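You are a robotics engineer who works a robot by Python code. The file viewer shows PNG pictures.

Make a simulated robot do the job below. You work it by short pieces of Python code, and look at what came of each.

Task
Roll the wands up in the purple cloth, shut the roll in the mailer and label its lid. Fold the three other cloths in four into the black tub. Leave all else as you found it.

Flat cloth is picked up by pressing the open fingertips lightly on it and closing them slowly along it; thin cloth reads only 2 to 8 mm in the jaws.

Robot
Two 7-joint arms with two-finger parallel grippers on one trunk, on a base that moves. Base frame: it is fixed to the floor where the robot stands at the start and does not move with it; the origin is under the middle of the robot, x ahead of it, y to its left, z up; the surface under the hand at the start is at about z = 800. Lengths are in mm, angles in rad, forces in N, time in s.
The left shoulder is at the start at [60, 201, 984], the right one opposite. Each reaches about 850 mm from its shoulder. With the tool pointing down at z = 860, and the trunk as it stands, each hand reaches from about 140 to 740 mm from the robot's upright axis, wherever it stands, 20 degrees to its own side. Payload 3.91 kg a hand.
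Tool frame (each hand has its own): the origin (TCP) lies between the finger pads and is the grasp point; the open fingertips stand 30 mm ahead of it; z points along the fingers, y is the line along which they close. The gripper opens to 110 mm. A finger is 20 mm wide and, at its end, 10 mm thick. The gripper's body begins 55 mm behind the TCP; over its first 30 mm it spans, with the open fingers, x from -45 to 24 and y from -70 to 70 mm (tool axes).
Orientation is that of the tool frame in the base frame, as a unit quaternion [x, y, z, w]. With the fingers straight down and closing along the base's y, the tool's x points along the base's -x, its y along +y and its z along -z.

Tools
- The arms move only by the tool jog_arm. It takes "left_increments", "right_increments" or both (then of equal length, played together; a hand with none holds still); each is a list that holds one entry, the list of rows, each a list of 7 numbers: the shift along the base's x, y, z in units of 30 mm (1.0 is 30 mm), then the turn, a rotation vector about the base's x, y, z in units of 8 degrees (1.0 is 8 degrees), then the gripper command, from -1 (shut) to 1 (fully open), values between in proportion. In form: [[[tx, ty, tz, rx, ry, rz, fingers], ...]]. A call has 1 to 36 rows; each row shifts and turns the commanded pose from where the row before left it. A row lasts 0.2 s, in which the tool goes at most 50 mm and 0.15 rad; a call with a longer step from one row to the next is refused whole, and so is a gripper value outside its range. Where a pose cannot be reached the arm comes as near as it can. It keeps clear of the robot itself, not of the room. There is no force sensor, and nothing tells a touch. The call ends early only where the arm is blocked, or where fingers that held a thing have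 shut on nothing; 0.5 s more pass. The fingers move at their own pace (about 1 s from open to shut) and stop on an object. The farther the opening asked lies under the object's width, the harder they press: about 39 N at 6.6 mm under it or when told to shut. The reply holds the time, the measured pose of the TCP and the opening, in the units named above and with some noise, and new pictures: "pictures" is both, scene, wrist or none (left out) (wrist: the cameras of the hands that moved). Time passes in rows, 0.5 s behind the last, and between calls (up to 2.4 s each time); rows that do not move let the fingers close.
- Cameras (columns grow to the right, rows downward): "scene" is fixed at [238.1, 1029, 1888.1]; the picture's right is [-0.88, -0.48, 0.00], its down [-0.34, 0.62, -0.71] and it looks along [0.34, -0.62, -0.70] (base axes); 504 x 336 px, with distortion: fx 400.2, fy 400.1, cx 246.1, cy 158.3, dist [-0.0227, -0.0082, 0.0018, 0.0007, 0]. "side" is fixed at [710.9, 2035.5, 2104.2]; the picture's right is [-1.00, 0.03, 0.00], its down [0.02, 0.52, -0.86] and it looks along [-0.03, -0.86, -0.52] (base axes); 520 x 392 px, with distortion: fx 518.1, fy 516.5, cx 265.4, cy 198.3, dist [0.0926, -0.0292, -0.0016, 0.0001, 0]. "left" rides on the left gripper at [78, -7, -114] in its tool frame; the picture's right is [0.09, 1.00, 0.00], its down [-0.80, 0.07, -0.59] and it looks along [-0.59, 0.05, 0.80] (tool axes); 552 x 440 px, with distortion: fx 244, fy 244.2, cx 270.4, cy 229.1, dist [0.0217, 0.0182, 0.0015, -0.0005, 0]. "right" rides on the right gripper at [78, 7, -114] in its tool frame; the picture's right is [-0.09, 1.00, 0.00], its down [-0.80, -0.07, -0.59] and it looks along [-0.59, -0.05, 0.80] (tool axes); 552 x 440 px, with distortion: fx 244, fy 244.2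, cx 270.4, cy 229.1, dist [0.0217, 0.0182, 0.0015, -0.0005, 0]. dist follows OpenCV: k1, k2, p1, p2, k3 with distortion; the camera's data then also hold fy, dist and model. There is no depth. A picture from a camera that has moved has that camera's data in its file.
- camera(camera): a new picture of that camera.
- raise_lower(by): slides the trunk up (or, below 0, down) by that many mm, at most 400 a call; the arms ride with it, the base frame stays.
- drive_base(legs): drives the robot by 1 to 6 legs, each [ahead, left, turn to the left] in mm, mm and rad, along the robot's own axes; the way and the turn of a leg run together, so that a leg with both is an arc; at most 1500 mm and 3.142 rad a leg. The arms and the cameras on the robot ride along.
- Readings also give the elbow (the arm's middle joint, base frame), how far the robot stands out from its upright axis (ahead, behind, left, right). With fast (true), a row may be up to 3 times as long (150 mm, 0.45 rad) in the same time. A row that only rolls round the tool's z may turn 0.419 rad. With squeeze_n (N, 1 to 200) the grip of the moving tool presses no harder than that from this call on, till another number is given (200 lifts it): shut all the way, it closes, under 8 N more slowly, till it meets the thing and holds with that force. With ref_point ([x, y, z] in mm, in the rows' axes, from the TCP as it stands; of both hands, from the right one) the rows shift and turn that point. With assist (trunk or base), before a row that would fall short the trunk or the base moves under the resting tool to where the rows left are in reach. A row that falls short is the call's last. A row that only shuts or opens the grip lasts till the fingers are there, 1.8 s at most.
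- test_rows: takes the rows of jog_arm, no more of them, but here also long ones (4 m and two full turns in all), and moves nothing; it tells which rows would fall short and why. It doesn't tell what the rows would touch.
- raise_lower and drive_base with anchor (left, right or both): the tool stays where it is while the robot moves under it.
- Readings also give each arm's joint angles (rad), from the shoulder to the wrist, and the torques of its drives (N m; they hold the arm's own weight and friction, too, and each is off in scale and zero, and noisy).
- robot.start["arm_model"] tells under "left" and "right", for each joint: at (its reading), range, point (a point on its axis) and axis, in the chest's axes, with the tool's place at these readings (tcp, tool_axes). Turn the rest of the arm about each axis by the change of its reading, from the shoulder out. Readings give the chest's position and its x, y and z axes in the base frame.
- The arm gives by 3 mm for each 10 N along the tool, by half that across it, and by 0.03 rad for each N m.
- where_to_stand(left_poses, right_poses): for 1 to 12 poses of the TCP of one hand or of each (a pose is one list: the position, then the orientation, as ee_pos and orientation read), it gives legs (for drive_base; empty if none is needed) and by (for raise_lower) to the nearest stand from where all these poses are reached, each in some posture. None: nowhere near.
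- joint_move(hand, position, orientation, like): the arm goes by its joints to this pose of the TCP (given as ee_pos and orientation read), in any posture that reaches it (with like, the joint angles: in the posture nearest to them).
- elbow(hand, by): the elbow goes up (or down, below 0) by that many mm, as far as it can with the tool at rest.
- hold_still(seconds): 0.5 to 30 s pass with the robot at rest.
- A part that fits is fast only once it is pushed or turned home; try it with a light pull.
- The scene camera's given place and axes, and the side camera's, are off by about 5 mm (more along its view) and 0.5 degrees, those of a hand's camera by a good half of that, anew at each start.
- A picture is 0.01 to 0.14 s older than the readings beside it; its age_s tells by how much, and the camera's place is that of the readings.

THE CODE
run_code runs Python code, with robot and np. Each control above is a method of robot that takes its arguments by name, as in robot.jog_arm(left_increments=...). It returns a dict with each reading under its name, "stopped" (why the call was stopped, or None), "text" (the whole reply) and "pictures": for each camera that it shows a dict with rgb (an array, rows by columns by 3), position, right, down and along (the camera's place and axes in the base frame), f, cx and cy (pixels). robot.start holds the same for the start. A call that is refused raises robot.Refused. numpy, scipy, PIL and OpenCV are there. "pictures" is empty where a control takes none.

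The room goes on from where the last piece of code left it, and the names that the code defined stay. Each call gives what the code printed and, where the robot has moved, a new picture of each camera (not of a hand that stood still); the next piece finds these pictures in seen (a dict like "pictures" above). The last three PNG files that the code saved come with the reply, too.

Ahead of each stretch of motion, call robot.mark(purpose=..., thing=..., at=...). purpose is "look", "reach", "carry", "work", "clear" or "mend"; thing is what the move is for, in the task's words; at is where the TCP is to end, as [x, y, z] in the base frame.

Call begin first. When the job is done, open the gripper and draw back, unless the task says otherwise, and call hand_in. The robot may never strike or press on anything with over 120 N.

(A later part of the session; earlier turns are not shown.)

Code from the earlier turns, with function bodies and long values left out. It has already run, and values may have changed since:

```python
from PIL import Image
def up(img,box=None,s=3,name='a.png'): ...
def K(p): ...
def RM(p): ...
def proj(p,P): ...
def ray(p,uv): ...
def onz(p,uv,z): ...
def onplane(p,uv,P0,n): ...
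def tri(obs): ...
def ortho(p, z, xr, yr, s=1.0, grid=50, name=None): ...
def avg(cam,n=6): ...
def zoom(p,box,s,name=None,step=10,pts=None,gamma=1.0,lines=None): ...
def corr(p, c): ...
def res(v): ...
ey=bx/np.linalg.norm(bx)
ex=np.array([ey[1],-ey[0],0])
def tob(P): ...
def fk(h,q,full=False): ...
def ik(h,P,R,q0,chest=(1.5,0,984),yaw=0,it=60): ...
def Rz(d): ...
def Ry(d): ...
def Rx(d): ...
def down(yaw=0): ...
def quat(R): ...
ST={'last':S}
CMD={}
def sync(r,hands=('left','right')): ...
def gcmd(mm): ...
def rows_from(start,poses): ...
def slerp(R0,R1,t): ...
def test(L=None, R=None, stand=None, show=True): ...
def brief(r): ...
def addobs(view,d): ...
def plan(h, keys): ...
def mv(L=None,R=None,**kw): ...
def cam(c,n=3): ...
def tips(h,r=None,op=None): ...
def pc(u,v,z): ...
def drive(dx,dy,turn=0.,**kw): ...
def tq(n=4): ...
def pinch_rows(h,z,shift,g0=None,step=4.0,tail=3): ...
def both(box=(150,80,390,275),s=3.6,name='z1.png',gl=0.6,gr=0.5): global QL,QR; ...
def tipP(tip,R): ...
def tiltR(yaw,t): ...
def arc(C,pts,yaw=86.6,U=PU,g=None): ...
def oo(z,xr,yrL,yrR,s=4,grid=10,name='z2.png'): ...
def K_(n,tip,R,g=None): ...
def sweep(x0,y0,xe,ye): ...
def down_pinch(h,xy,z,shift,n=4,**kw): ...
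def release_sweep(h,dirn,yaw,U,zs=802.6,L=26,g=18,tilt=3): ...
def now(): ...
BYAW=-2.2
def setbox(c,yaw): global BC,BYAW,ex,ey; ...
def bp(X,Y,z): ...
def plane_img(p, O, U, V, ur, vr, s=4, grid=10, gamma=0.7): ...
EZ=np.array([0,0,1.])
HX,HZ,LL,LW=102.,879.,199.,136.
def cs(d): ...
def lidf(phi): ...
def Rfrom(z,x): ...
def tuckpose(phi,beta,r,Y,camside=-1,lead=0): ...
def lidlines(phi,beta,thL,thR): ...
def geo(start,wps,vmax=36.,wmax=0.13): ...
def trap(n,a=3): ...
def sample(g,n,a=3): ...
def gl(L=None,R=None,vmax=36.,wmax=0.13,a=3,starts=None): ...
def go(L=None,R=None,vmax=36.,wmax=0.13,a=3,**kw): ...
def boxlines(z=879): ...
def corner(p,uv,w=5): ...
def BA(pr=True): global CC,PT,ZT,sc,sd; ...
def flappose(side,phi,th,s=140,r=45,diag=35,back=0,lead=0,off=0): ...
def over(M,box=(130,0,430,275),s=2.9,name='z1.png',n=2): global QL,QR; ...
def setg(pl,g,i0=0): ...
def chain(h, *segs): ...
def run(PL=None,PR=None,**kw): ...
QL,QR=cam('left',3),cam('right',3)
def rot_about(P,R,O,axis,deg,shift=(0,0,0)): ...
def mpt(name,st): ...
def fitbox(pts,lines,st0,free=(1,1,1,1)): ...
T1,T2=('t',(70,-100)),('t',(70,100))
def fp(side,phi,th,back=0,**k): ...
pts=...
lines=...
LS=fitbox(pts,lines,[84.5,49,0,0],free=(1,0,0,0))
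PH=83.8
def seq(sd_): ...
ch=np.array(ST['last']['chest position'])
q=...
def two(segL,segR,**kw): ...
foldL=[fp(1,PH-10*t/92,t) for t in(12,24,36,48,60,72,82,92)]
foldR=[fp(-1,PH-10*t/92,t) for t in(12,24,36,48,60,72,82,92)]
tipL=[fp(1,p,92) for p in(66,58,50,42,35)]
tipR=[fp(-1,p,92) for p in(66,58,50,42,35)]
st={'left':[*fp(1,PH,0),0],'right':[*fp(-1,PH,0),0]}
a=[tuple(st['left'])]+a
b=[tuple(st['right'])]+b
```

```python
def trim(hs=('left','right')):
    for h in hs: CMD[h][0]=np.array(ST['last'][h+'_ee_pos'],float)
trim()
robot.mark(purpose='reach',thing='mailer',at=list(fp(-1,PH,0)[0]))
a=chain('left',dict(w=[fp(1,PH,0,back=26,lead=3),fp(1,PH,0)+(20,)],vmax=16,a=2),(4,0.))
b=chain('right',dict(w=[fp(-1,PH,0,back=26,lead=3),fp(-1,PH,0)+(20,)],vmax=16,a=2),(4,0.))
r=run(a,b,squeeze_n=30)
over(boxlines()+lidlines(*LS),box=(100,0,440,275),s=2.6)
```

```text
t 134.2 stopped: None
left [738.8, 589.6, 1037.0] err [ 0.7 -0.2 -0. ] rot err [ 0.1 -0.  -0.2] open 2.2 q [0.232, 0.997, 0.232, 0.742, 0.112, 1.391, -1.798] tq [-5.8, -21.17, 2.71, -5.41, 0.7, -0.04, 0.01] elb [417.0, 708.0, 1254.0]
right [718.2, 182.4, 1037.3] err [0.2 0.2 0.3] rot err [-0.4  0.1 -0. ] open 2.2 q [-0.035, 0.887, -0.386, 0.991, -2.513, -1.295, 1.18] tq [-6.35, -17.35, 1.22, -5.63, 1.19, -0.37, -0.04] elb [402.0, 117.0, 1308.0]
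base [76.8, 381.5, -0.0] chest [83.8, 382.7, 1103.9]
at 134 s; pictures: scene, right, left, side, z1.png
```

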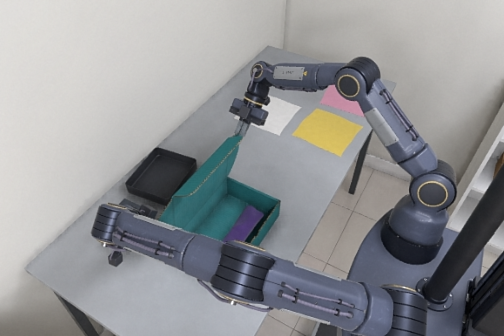

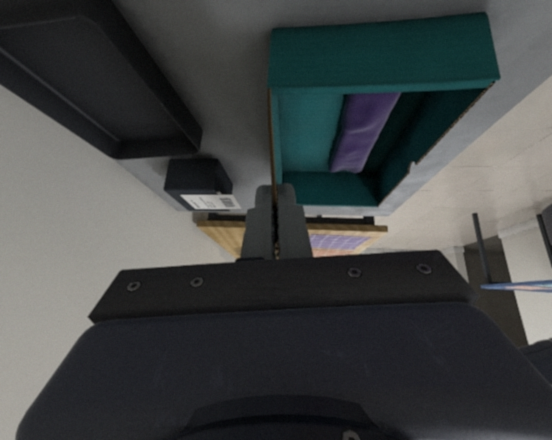

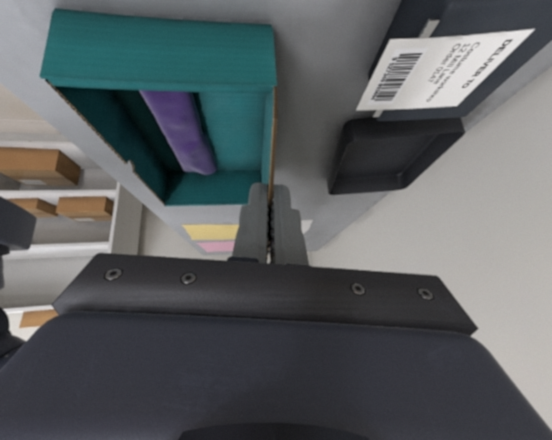

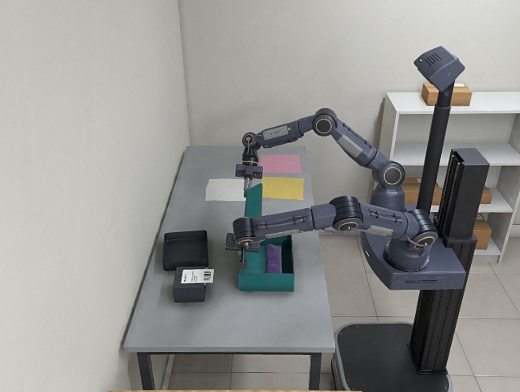

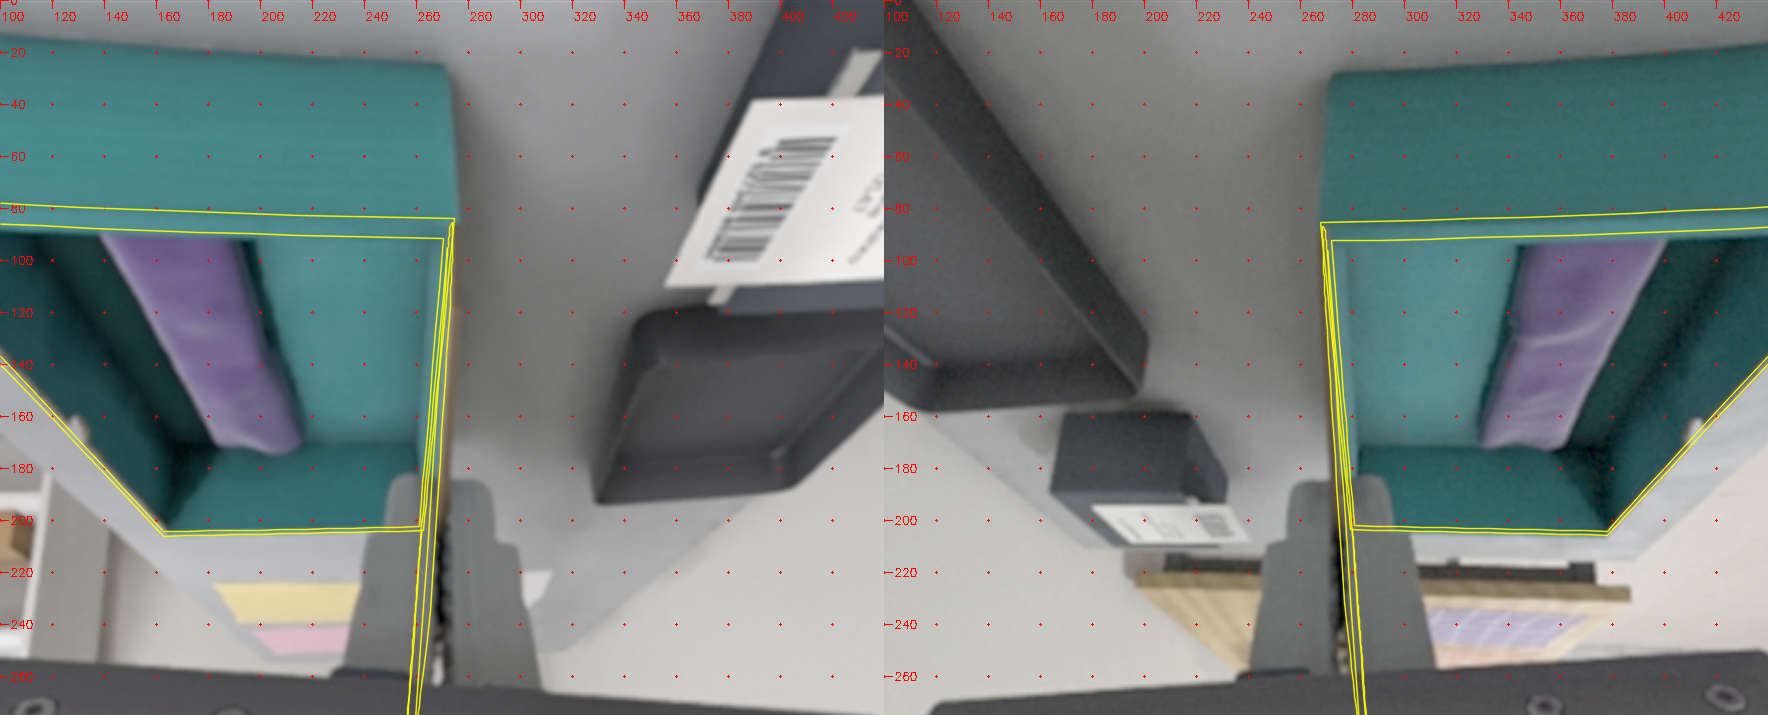

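```python
robot.mark(purpose='work',thing='mailer',at=list(fp(-1,35,92)[0]))
r=go(L=foldL+[fp(1,66,92)],R=foldR+[fp(-1,66,92)],wmax=0.10)
M=boxlines()+lidlines(66,49,92,92)
over(M,box=(100,0,440,275),s=2.6)
Qd=cam('side',2); Qs=cam('scene',2)
Image.fromarray(np.hstack([zoom(Qd,(220,160,330,300),7,gamma=0.7,lines=M),zoom(Qs,(160,130,300,290),6.125,gamma=0.7,lines=M)])).save('z2.png')
```

```text
t 139.0 stopped: None
left [625.5, 525.3, 996.7] err [0.4 0.4 0.1] rot err [-0.2 -0.   0.2] open 2.2 q [0.136, 0.684, 0.354, 2.154, 0.499, -0.867, -0.78] tq [-4.52, -12.01, 3.05, -2.36, -0.51, -0.06, -0.15] elb [352.0, 701.0, 1340.0]
right [612.2, 259.3, 997.2] err [0.3 1.3 0.6] rot err [-0.1  0.2 -0.2] open 2.2 q [-1.08, 1.038, -1.004, 2.168, 0.129, -0.559, 0.518] tq [-3.35, -9.89, -2.29, -2.39, 0.04, -0.96, -0.01] elb [278.0, 364.0, 1353.0]
base [76.8, 381.5, -0.0] chest [82.4, 383.4, 1103.8]
at 139 s; pictures: scene, right, left, side, z1.png, z2.png
```

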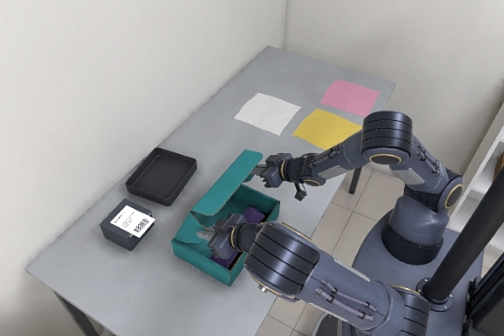

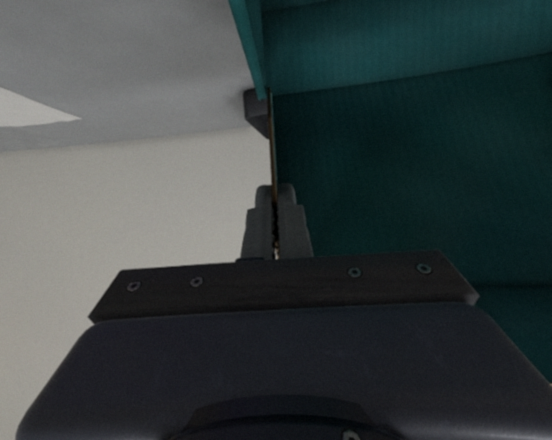

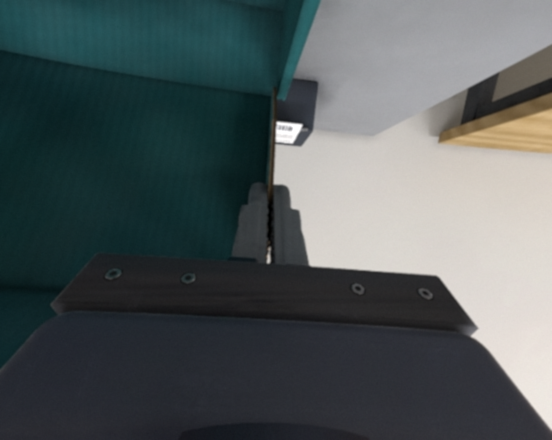

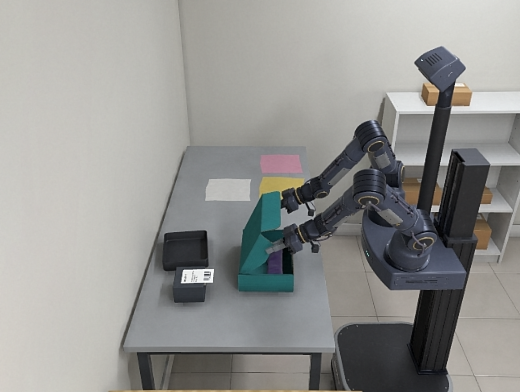

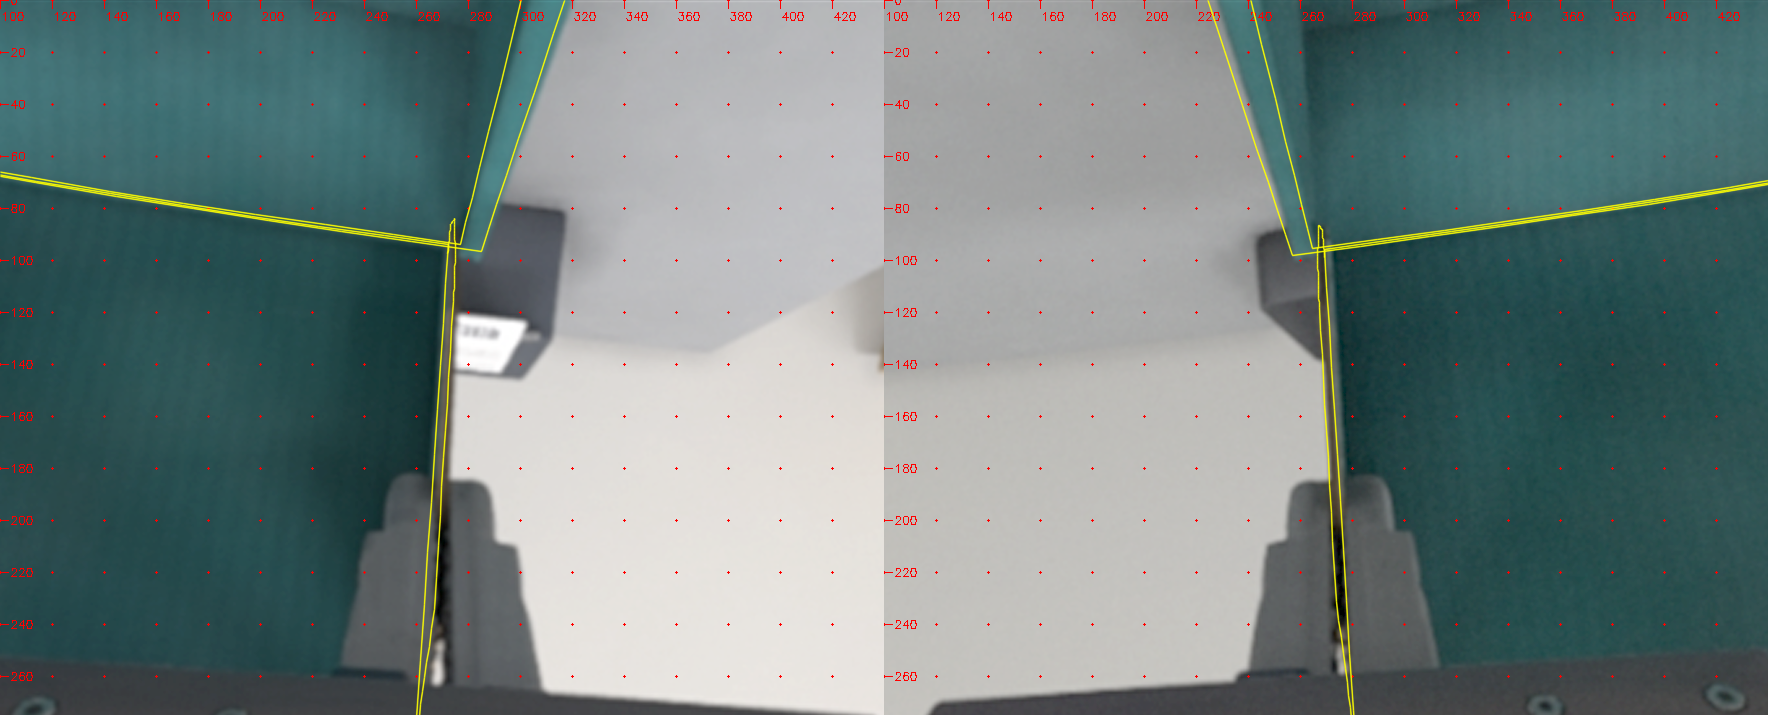

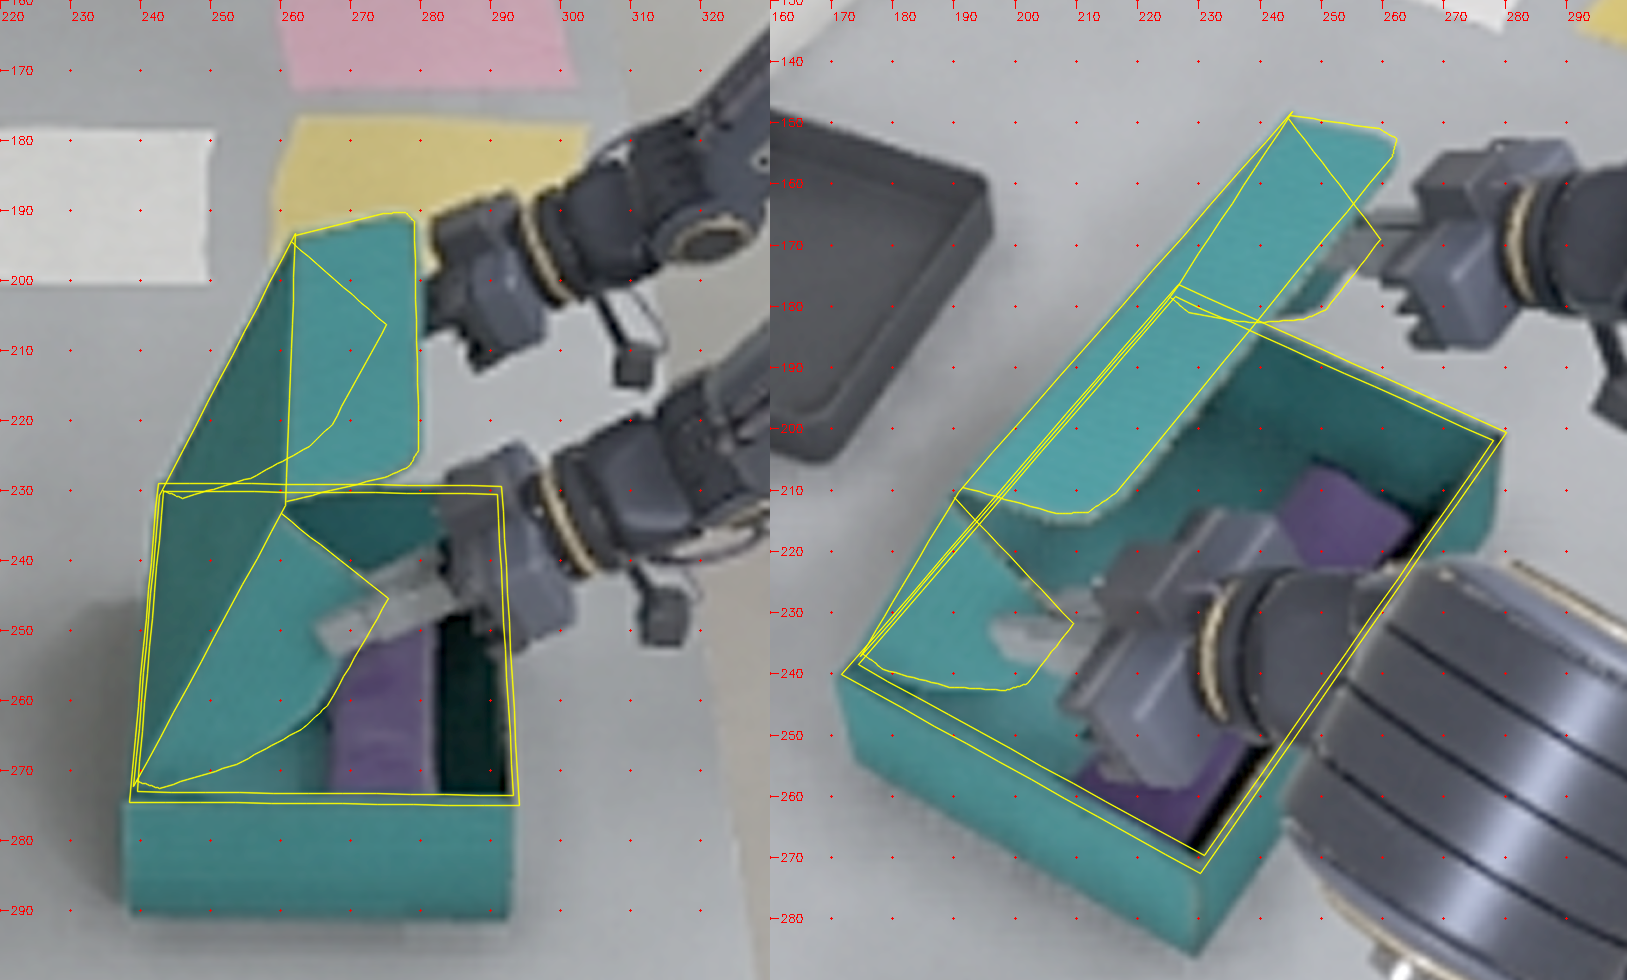

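```python
r=go(L=[fp(1,p,92.5) for p in(58,50,42,35)],R=[fp(-1,p,92.5) for p in(58,50,42,35)],wmax=0.08)
M=boxlines()+lidlines(35,49,92,92)
over(M,box=(100,0,440,275),s=2.6)
def fixed(M=None,name='z2.png',n=2,bs=(160,140,300,300),bd=(220,170,330,310)):
    global Qd,Qs
    Qd=cam('side',n); Qs=cam('scene',n)
    s2=7*(bd[3]-bd[1])/(bs[3]-bs[1])
    Image.fromarray(np.hstack([zoom(Qd,bd,7,gamma=0.7,lines=M),zoom(Qs,bs,s2,gamma=0.7,lines=M)])).save(name)
fixed(M)
```

```text
t 141.5 stopped: None
left [582.3, 527.1, 914.0] err [-0.4  0.7 -0.5] rot err [-0.2 -0.2 -0.1] open 2.2 q [0.225, 1.292, 0.136, 2.147, -0.236, -1.857, -0.506] tq [-4.9, -14.84, 3.06, 1.33, -0.55, -0.51, -0.06] elb [457.0, 685.0, 1166.0]
right [569.4, 261.6, 915.2] err [-0.2  1.   0.7] rot err [ 0.2  0.  -0.2] open 2.2 q [-1.016, 1.724, -0.744, 2.147, 0.845, -1.401, 0.684] tq [-3.71, -12.74, -3.44, 1.12, 0.24, -1.34, -0.08] elb [316.0, 466.0, 1153.0]
base [76.8, 381.5, -0.0] chest [82.6, 383.5, 1103.5]
at 142 s; pictures: scene, right, left, side, z1.png, z2.png
```

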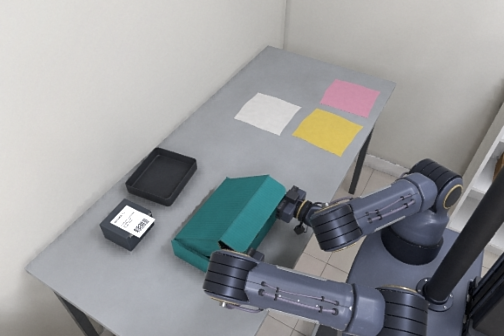

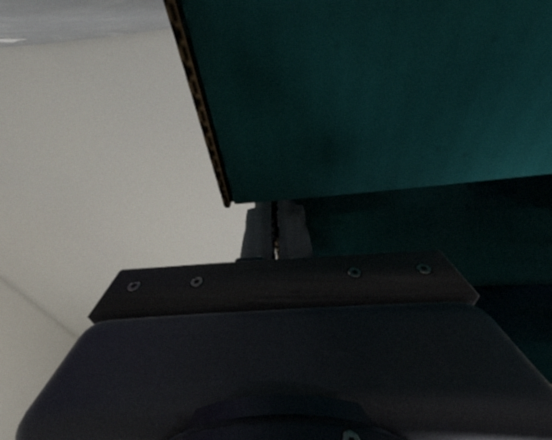

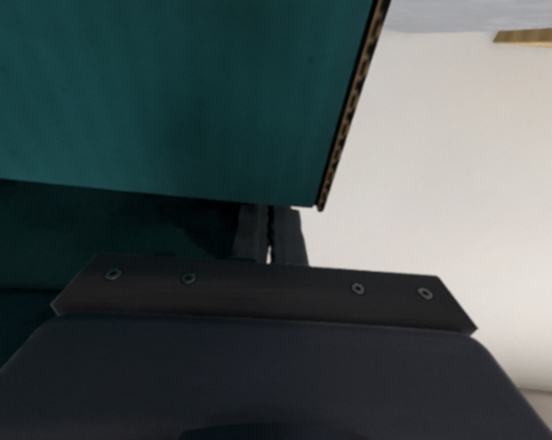

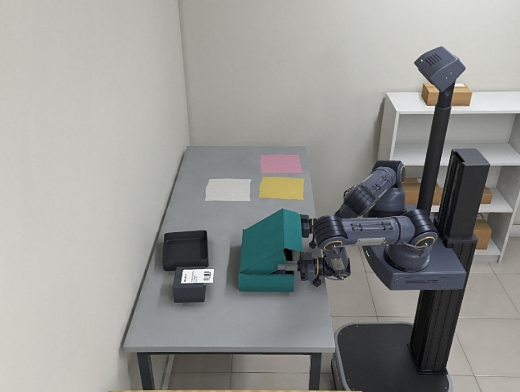

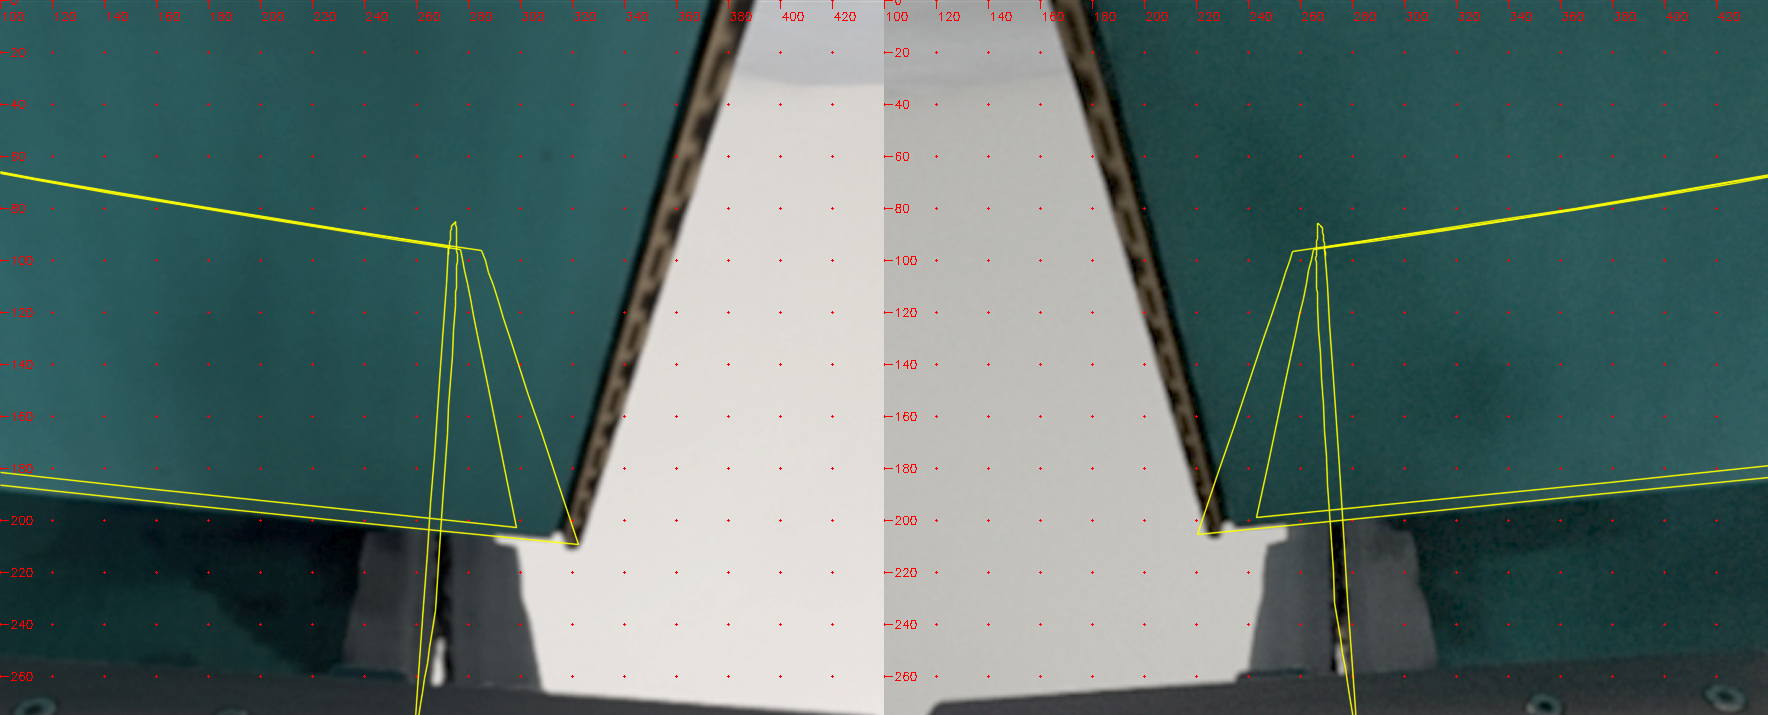

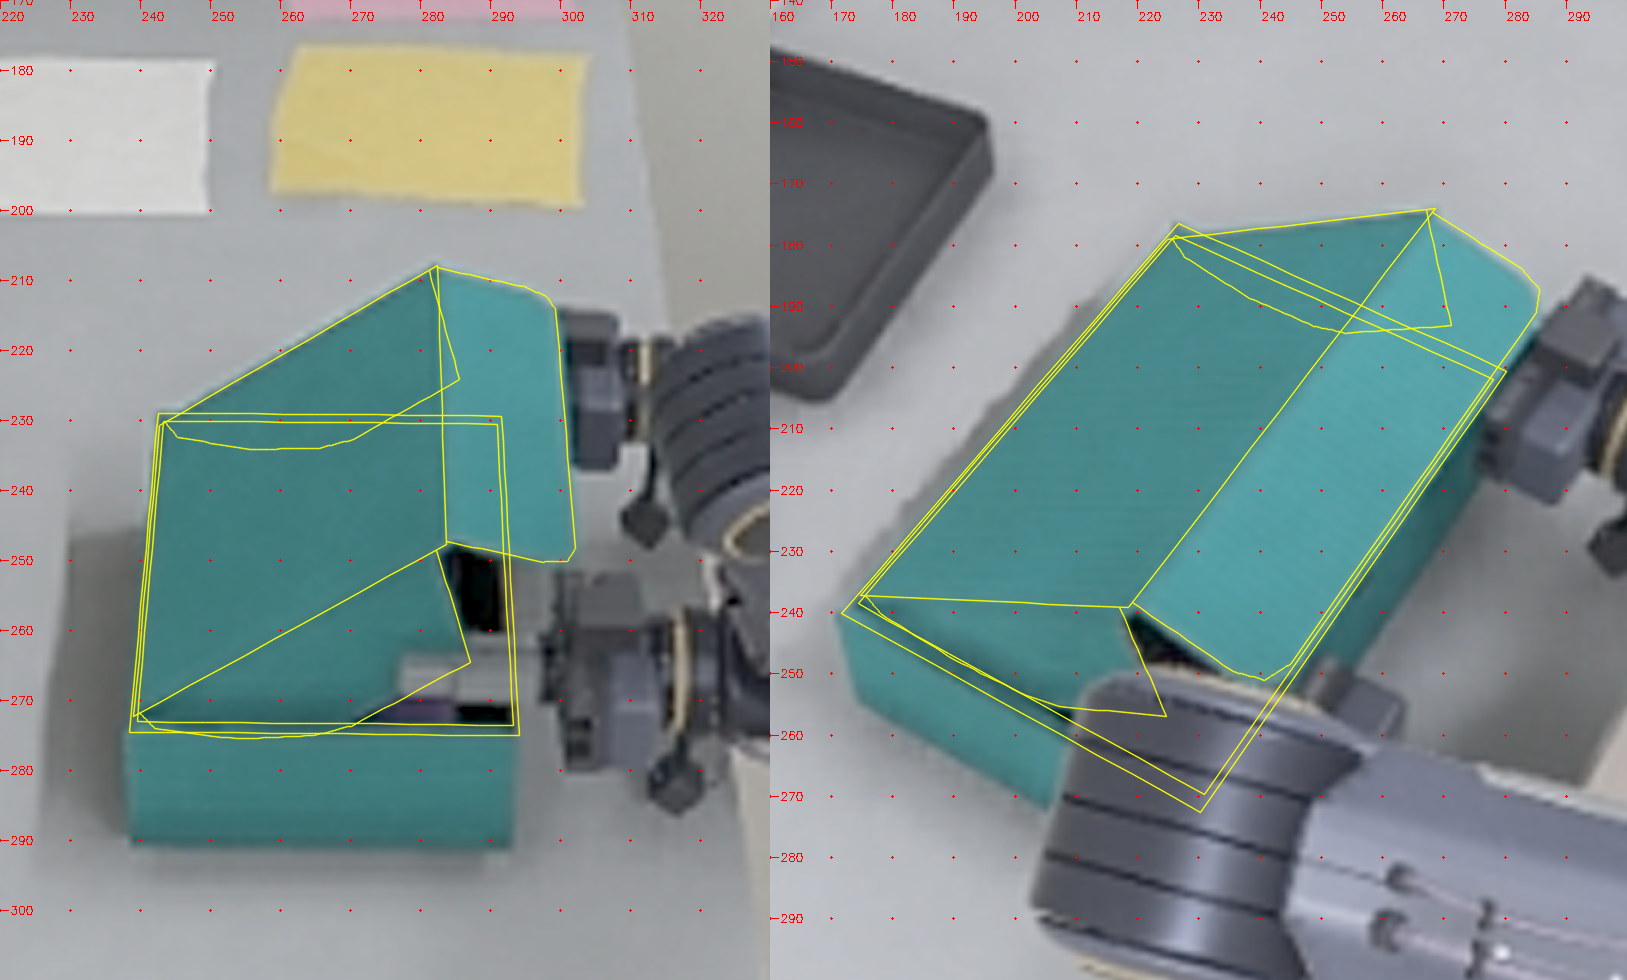

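```python
setbox(bp(2,1,0),BYAW)
from scipy.optimize import brentq
W=62.; YV=-15.
def vpose(phi,beta,r,gap=0.,hover=1.0,pitch=None):
    H,S_,N_=lidf(phi); c,s=cs(beta); T=S_*c+N_*s; No=S_*s-N_*c   # outer normal of the tuck flap
    C1=H+S_*LL+ey*YV+T*r+No*(1.5+gap)
    def cd(p): c,s=cs(p); return ex*s+EZ*c
    if pitch is None:
        f=lambda p:(C1+cd(p)*W-H)@(-N_)-1.5-hover
        pitch=brentq(f,30,110)
    c,s=cs(pitch); R=Rfrom(ex*c-EZ*s,-ey)
    return tipP(C1+cd(pitch)*W/2,R),R,pitch,C1
for a in[(35,90,48),(33,100,47),(30,108,46),(25,108,45),(20,108,44),(16,106,43)]:
    P,R,p,C1=vpose(*a); print(a,round(p,1),tob(C1),'outer corner',tob(C1-R[:,1]*np.sign(R[:,1]@ex)*10),'far',tob(C1+R[:,1]*np.sign(R[:,1]@ex)*W))
def stop_pose(Xf,z=858,Y=20,lean=8):
    c,s=cs(lean); R=Rfrom(ex*s-EZ*c,-ex)
    return tipP(bp(Xf+10/c+(879-z)*s/c,Y,z),R),R
P1,R1=fp(-1,35,92.5,back=42); Vh=vpose(35,49,50,gap=5,pitch=70)
wR=[(P1,R1,14),(P1-ex*8-ey*35+EZ*15,R1,14),(tipP(bp(-128,-165,1000),slerp(R1,Vh[1],.5)),slerp(R1,Vh[1],.5),40),(Vh[0]+EZ*35-ey*50,slerp(R1,Vh[1],.9),W),(Vh[0],Vh[1],W)]
go(R=wR,dry=True)
```

```text
(35, 90, 48) 70.5 [-90.8 -15.  954.7] outer corner [-100.2  -15.   951.3] far [-32.3 -15.  975.4]
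(33, 100, 47) 70.7 [-85.6 -15.  944.7] outer corner [-95.1 -15.  941.4] far [-27.1 -15.  965.2]
(30, 108, 46) 71.1 [-82.4 -15.  933.8] outer corner [-91.8 -15.  930.6] far [-23.7 -15.  953.9]
(25, 108, 45) 67.4 [-86.3 -15.  918.6] outer corner [-95.6 -15.  914.8] far [-29.1 -15.  942.4]
(20, 108, 44) 63.7 [-89.  -15.  903.1] outer corner [-98.  -15.  898.7] far [-33.4 -15.  930.6]
(16, 106, 43) 60.5 [-91.8 -15.  890.9] outer corner [-100.5  -15.   885.9] far [-37.8 -15.  921.4]
right rows 21 max step 29.1 0.127
every row is in reach
at 142 s; pictures: scene, side
```

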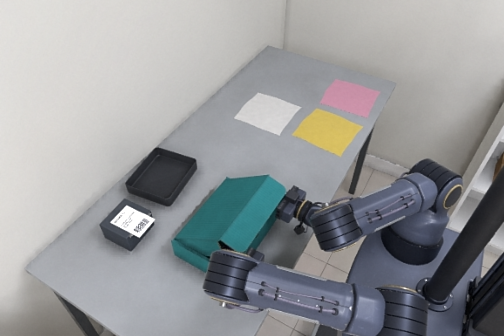

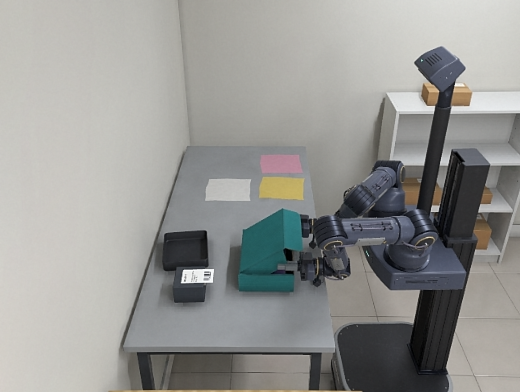

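```python
Rm=slerp(R1,Vh[1],.5)
wR=[(P1,R1,14),(P1-ex*8-ey*38+EZ*15,R1,14),(tipP(bp(-128,-178,1012),Rm),Rm,40),(Vh[0]+EZ*35-ey*50,slerp(R1,Vh[1],.9),W),(Vh[0],Vh[1],W)]
robot.mark(purpose='reach',thing='mailer',at=list(Vh[0]))
b=chain('right',(2,14.),dict(w=wR))
r=run(None,b)
M=boxlines()+lidlines(35,49,92,87)
QR=cam('right',2); zoom(QR,(100,0,460,275),4,'z1.png',step=20,gamma=0.55,lines=M); fixed(M)
```

```text
t 148.1 stopped: None
left [582.6, 526.5, 914.5] err [-0.1  0.1  0. ] rot err [-0.  -0.  -0.4] open 2.2 q [0.225, 1.288, 0.133, 2.147, -0.239, -1.848, -0.506] tq [-3.58, -14.01, 1.98, 0.85, -0.08, -0.96, 0.0] elb [457.0, 684.0, 1168.0]
right [552.7, 381.4, 1026.3] err [0.2 0.7 0.2] rot err [-0.1 -0.5  0.1] open 62.2 q [-1.426, 1.597, -1.721, 1.775, -1.785, -1.26, 1.227] tq [-1.37, -14.07, -7.0, -2.22, 0.16, 0.22, -0.02] elb [189.0, 498.0, 1211.0]
base [76.8, 381.5, -0.0] chest [82.4, 383.7, 1104.2]
at 148 s; pictures: scene, right, side, z1.png, z2.png
```

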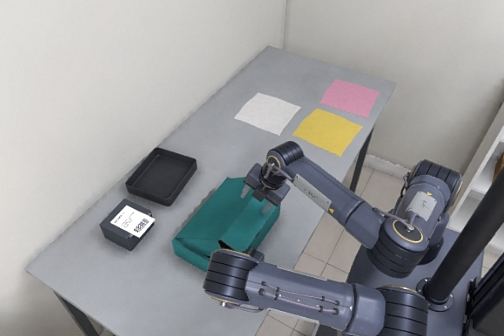

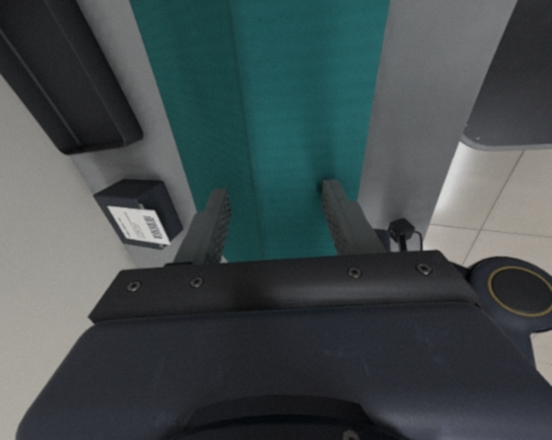

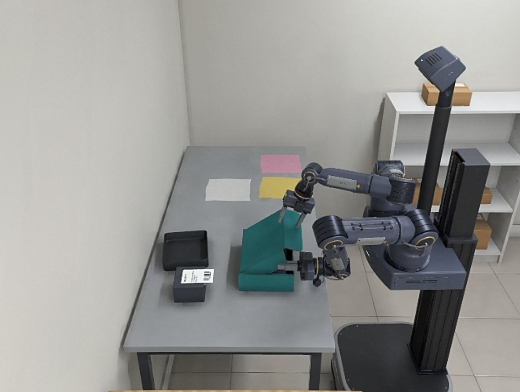

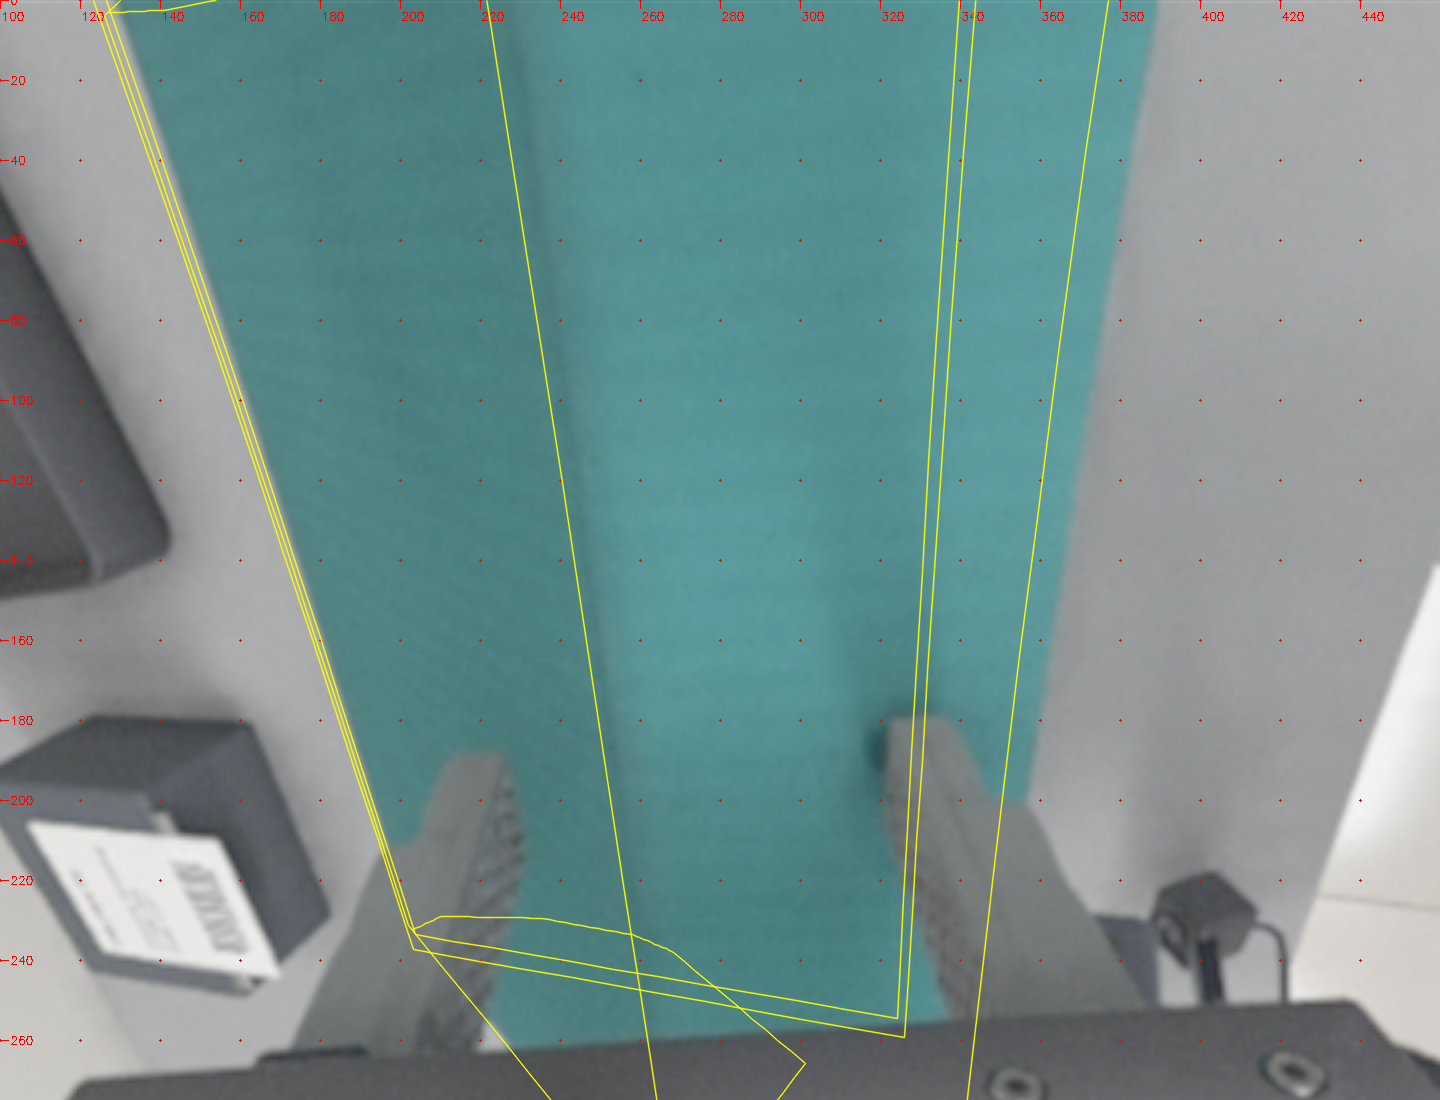

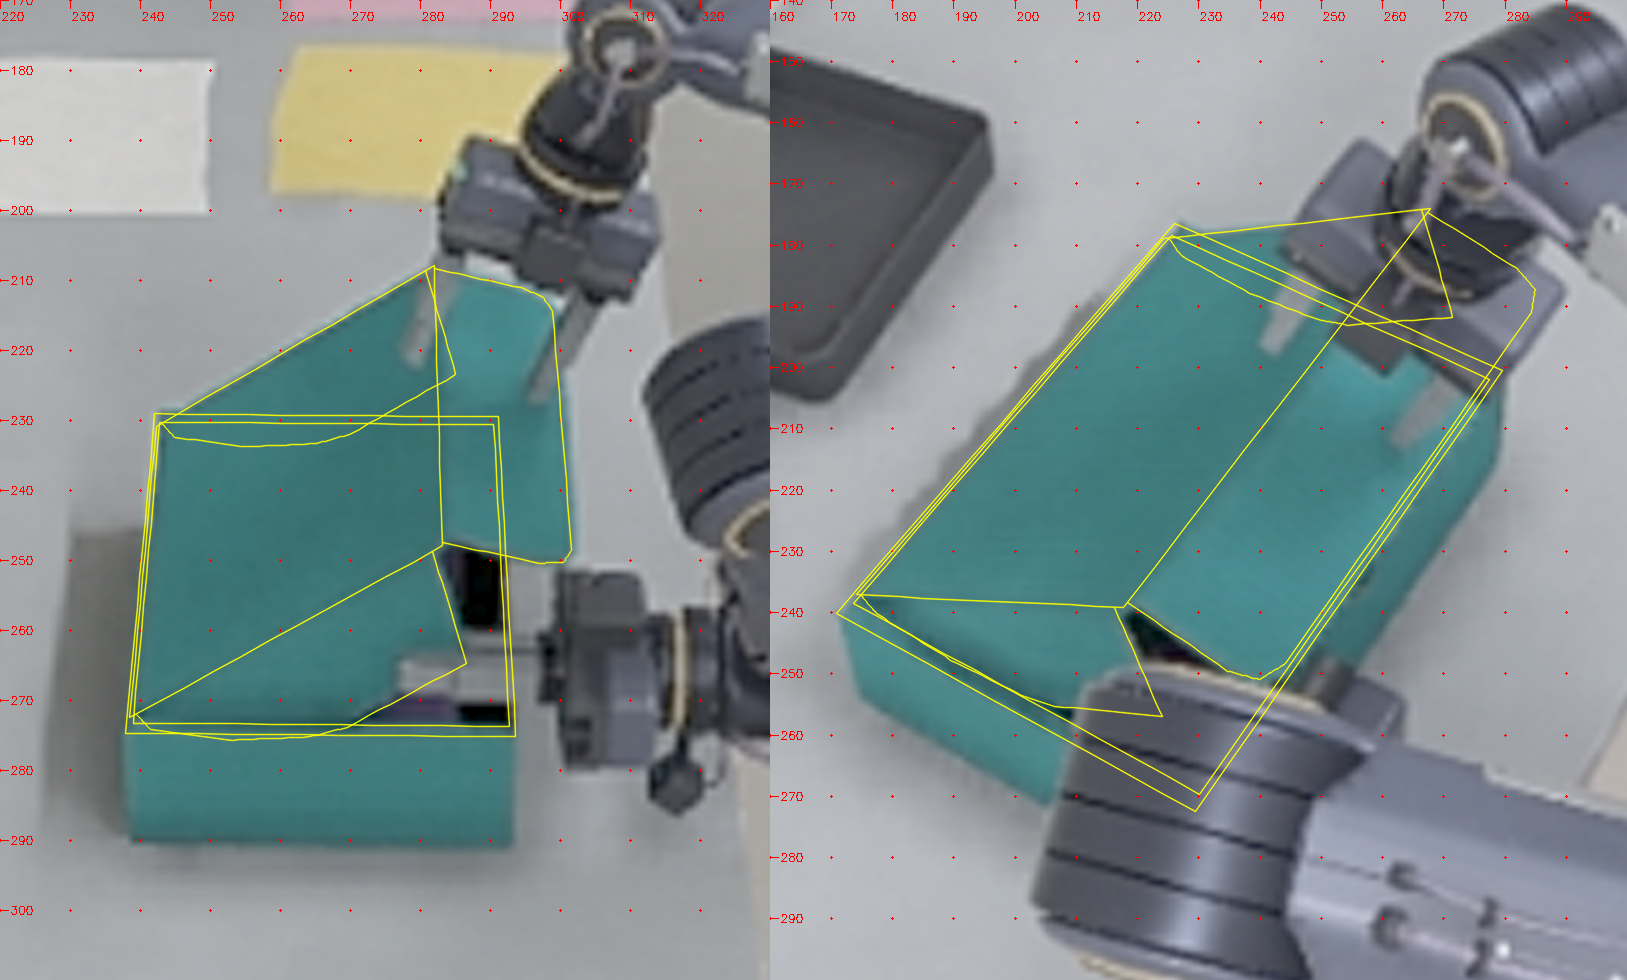

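```python
Bk1,Bk2=('b',(102.5,-100,879.5)),('b',(102.5,100,879.5)); C1_,C2_=('l',(199,-100)),('l',(199,100))
lines=[(QR,Bk1,Bk2,(132,3)),(QR,Bk1,Bk2,(189,182)),(QR,T1,T2,(389,5)),(QR,T1,T2,(357.2,195)),(QR,C1_,C2_,(232,10)),(QR,C1_,C2_,(253,175))]
pts=[(Qd,('b',(102.5,149,800)),(238.5,290)),(Qd,('b',(-102.5,149,800)),(293.2,291))]
LS=fitbox(pts,lines,[35,49,92,87],free=(0,1,0,0))
P1,R1=fp(1,35,92.5,back=42); P1=CMD['left'][0]-CMD['left'][1][:,2]*42; R1=CMD['left'][1]
Sp=stop_pose(102.5); Ra=slerp(R1,Sp[1],.3); Rb=slerp(R1,Sp[1],.7)
wL=[(P1,R1,14),(P1-ex*6+ey*38+EZ*15,R1,14),(tipP(bp(-70,205,985),Ra),Ra,30),(tipP(bp(70,150,990),Rb),Rb,70),(Sp[0]+ex*14+EZ*45+ey*20,Sp[1],100),(Sp[0]+ex*10,Sp[1],100)]
go(L=wL,dry=True)
```

```text
box [642.3 386.2   0. ] -3.64 phi,beta,thL,thR [35.1 48.  92.  87. ] res [ 0.4 -0.   0.2  0.  -1.9 -2.   0.  -0.   0.5  0.8]
left rows 20 max step 35.0 0.126
every row is in reach
at 148 s; pictures: scene, side
```

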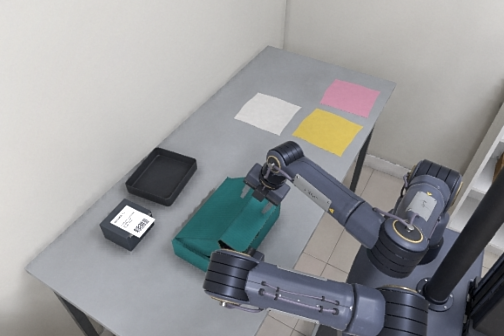

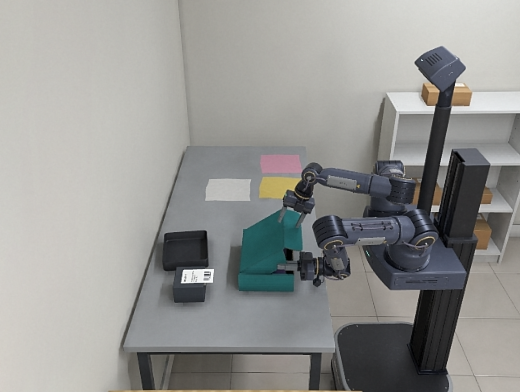

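```python
setbox([642.4,388.8],-3.5)
Sp=stop_pose(102.5)
wL=[(P1,R1,14),(P1-ex*6+ey*40+EZ*15,R1,14),(tipP(bp(-70,210,985),Ra),Ra,30),(tipP(bp(70,150,990),Rb),Rb,70),(Sp[0]+ex*16+EZ*45+ey*20,Sp[1],100),(Sp[0]+ex*9,Sp[1],100)]
robot.mark(purpose='reach',thing='mailer',at=list(Sp[0]))
r=run(chain('left',(2,14.),dict(w=wL)),None)
M=boxlines()+lidlines(35,48,87,87)
over(M,box=(100,0,440,275),s=2.6); fixed(M)
```

```text
t 154.5 stopped: None
left [764.1, 401.6, 887.5] err [ 0.3  0.2 -0.2] rot err [ 0.1  0.1 -0.1] open 99.2 q [-0.127, 1.438, 0.536, 0.606, 2.171, -1.23, -2.641] tq [-5.81, -21.6, 2.18, -4.11, -0.04, 0.18, -0.03] elb [473.0, 560.0, 1160.0]
right [553.3, 380.6, 1026.9] err [ 0.8 -0.1  0.8] rot err [-0.2 -0.2 -0.1] open 62.2 q [-1.424, 1.593, -1.724, 1.77, -1.792, -1.265, 1.23] tq [-2.12, -13.28, -6.47, -1.92, 0.26, 0.3, 0.02] elb [190.0, 498.0, 1211.0]
base [76.8, 381.5, -0.0] chest [83.0, 383.3, 1103.5]
at 154 s; pictures: scene, left, side, z1.png, z2.png
```

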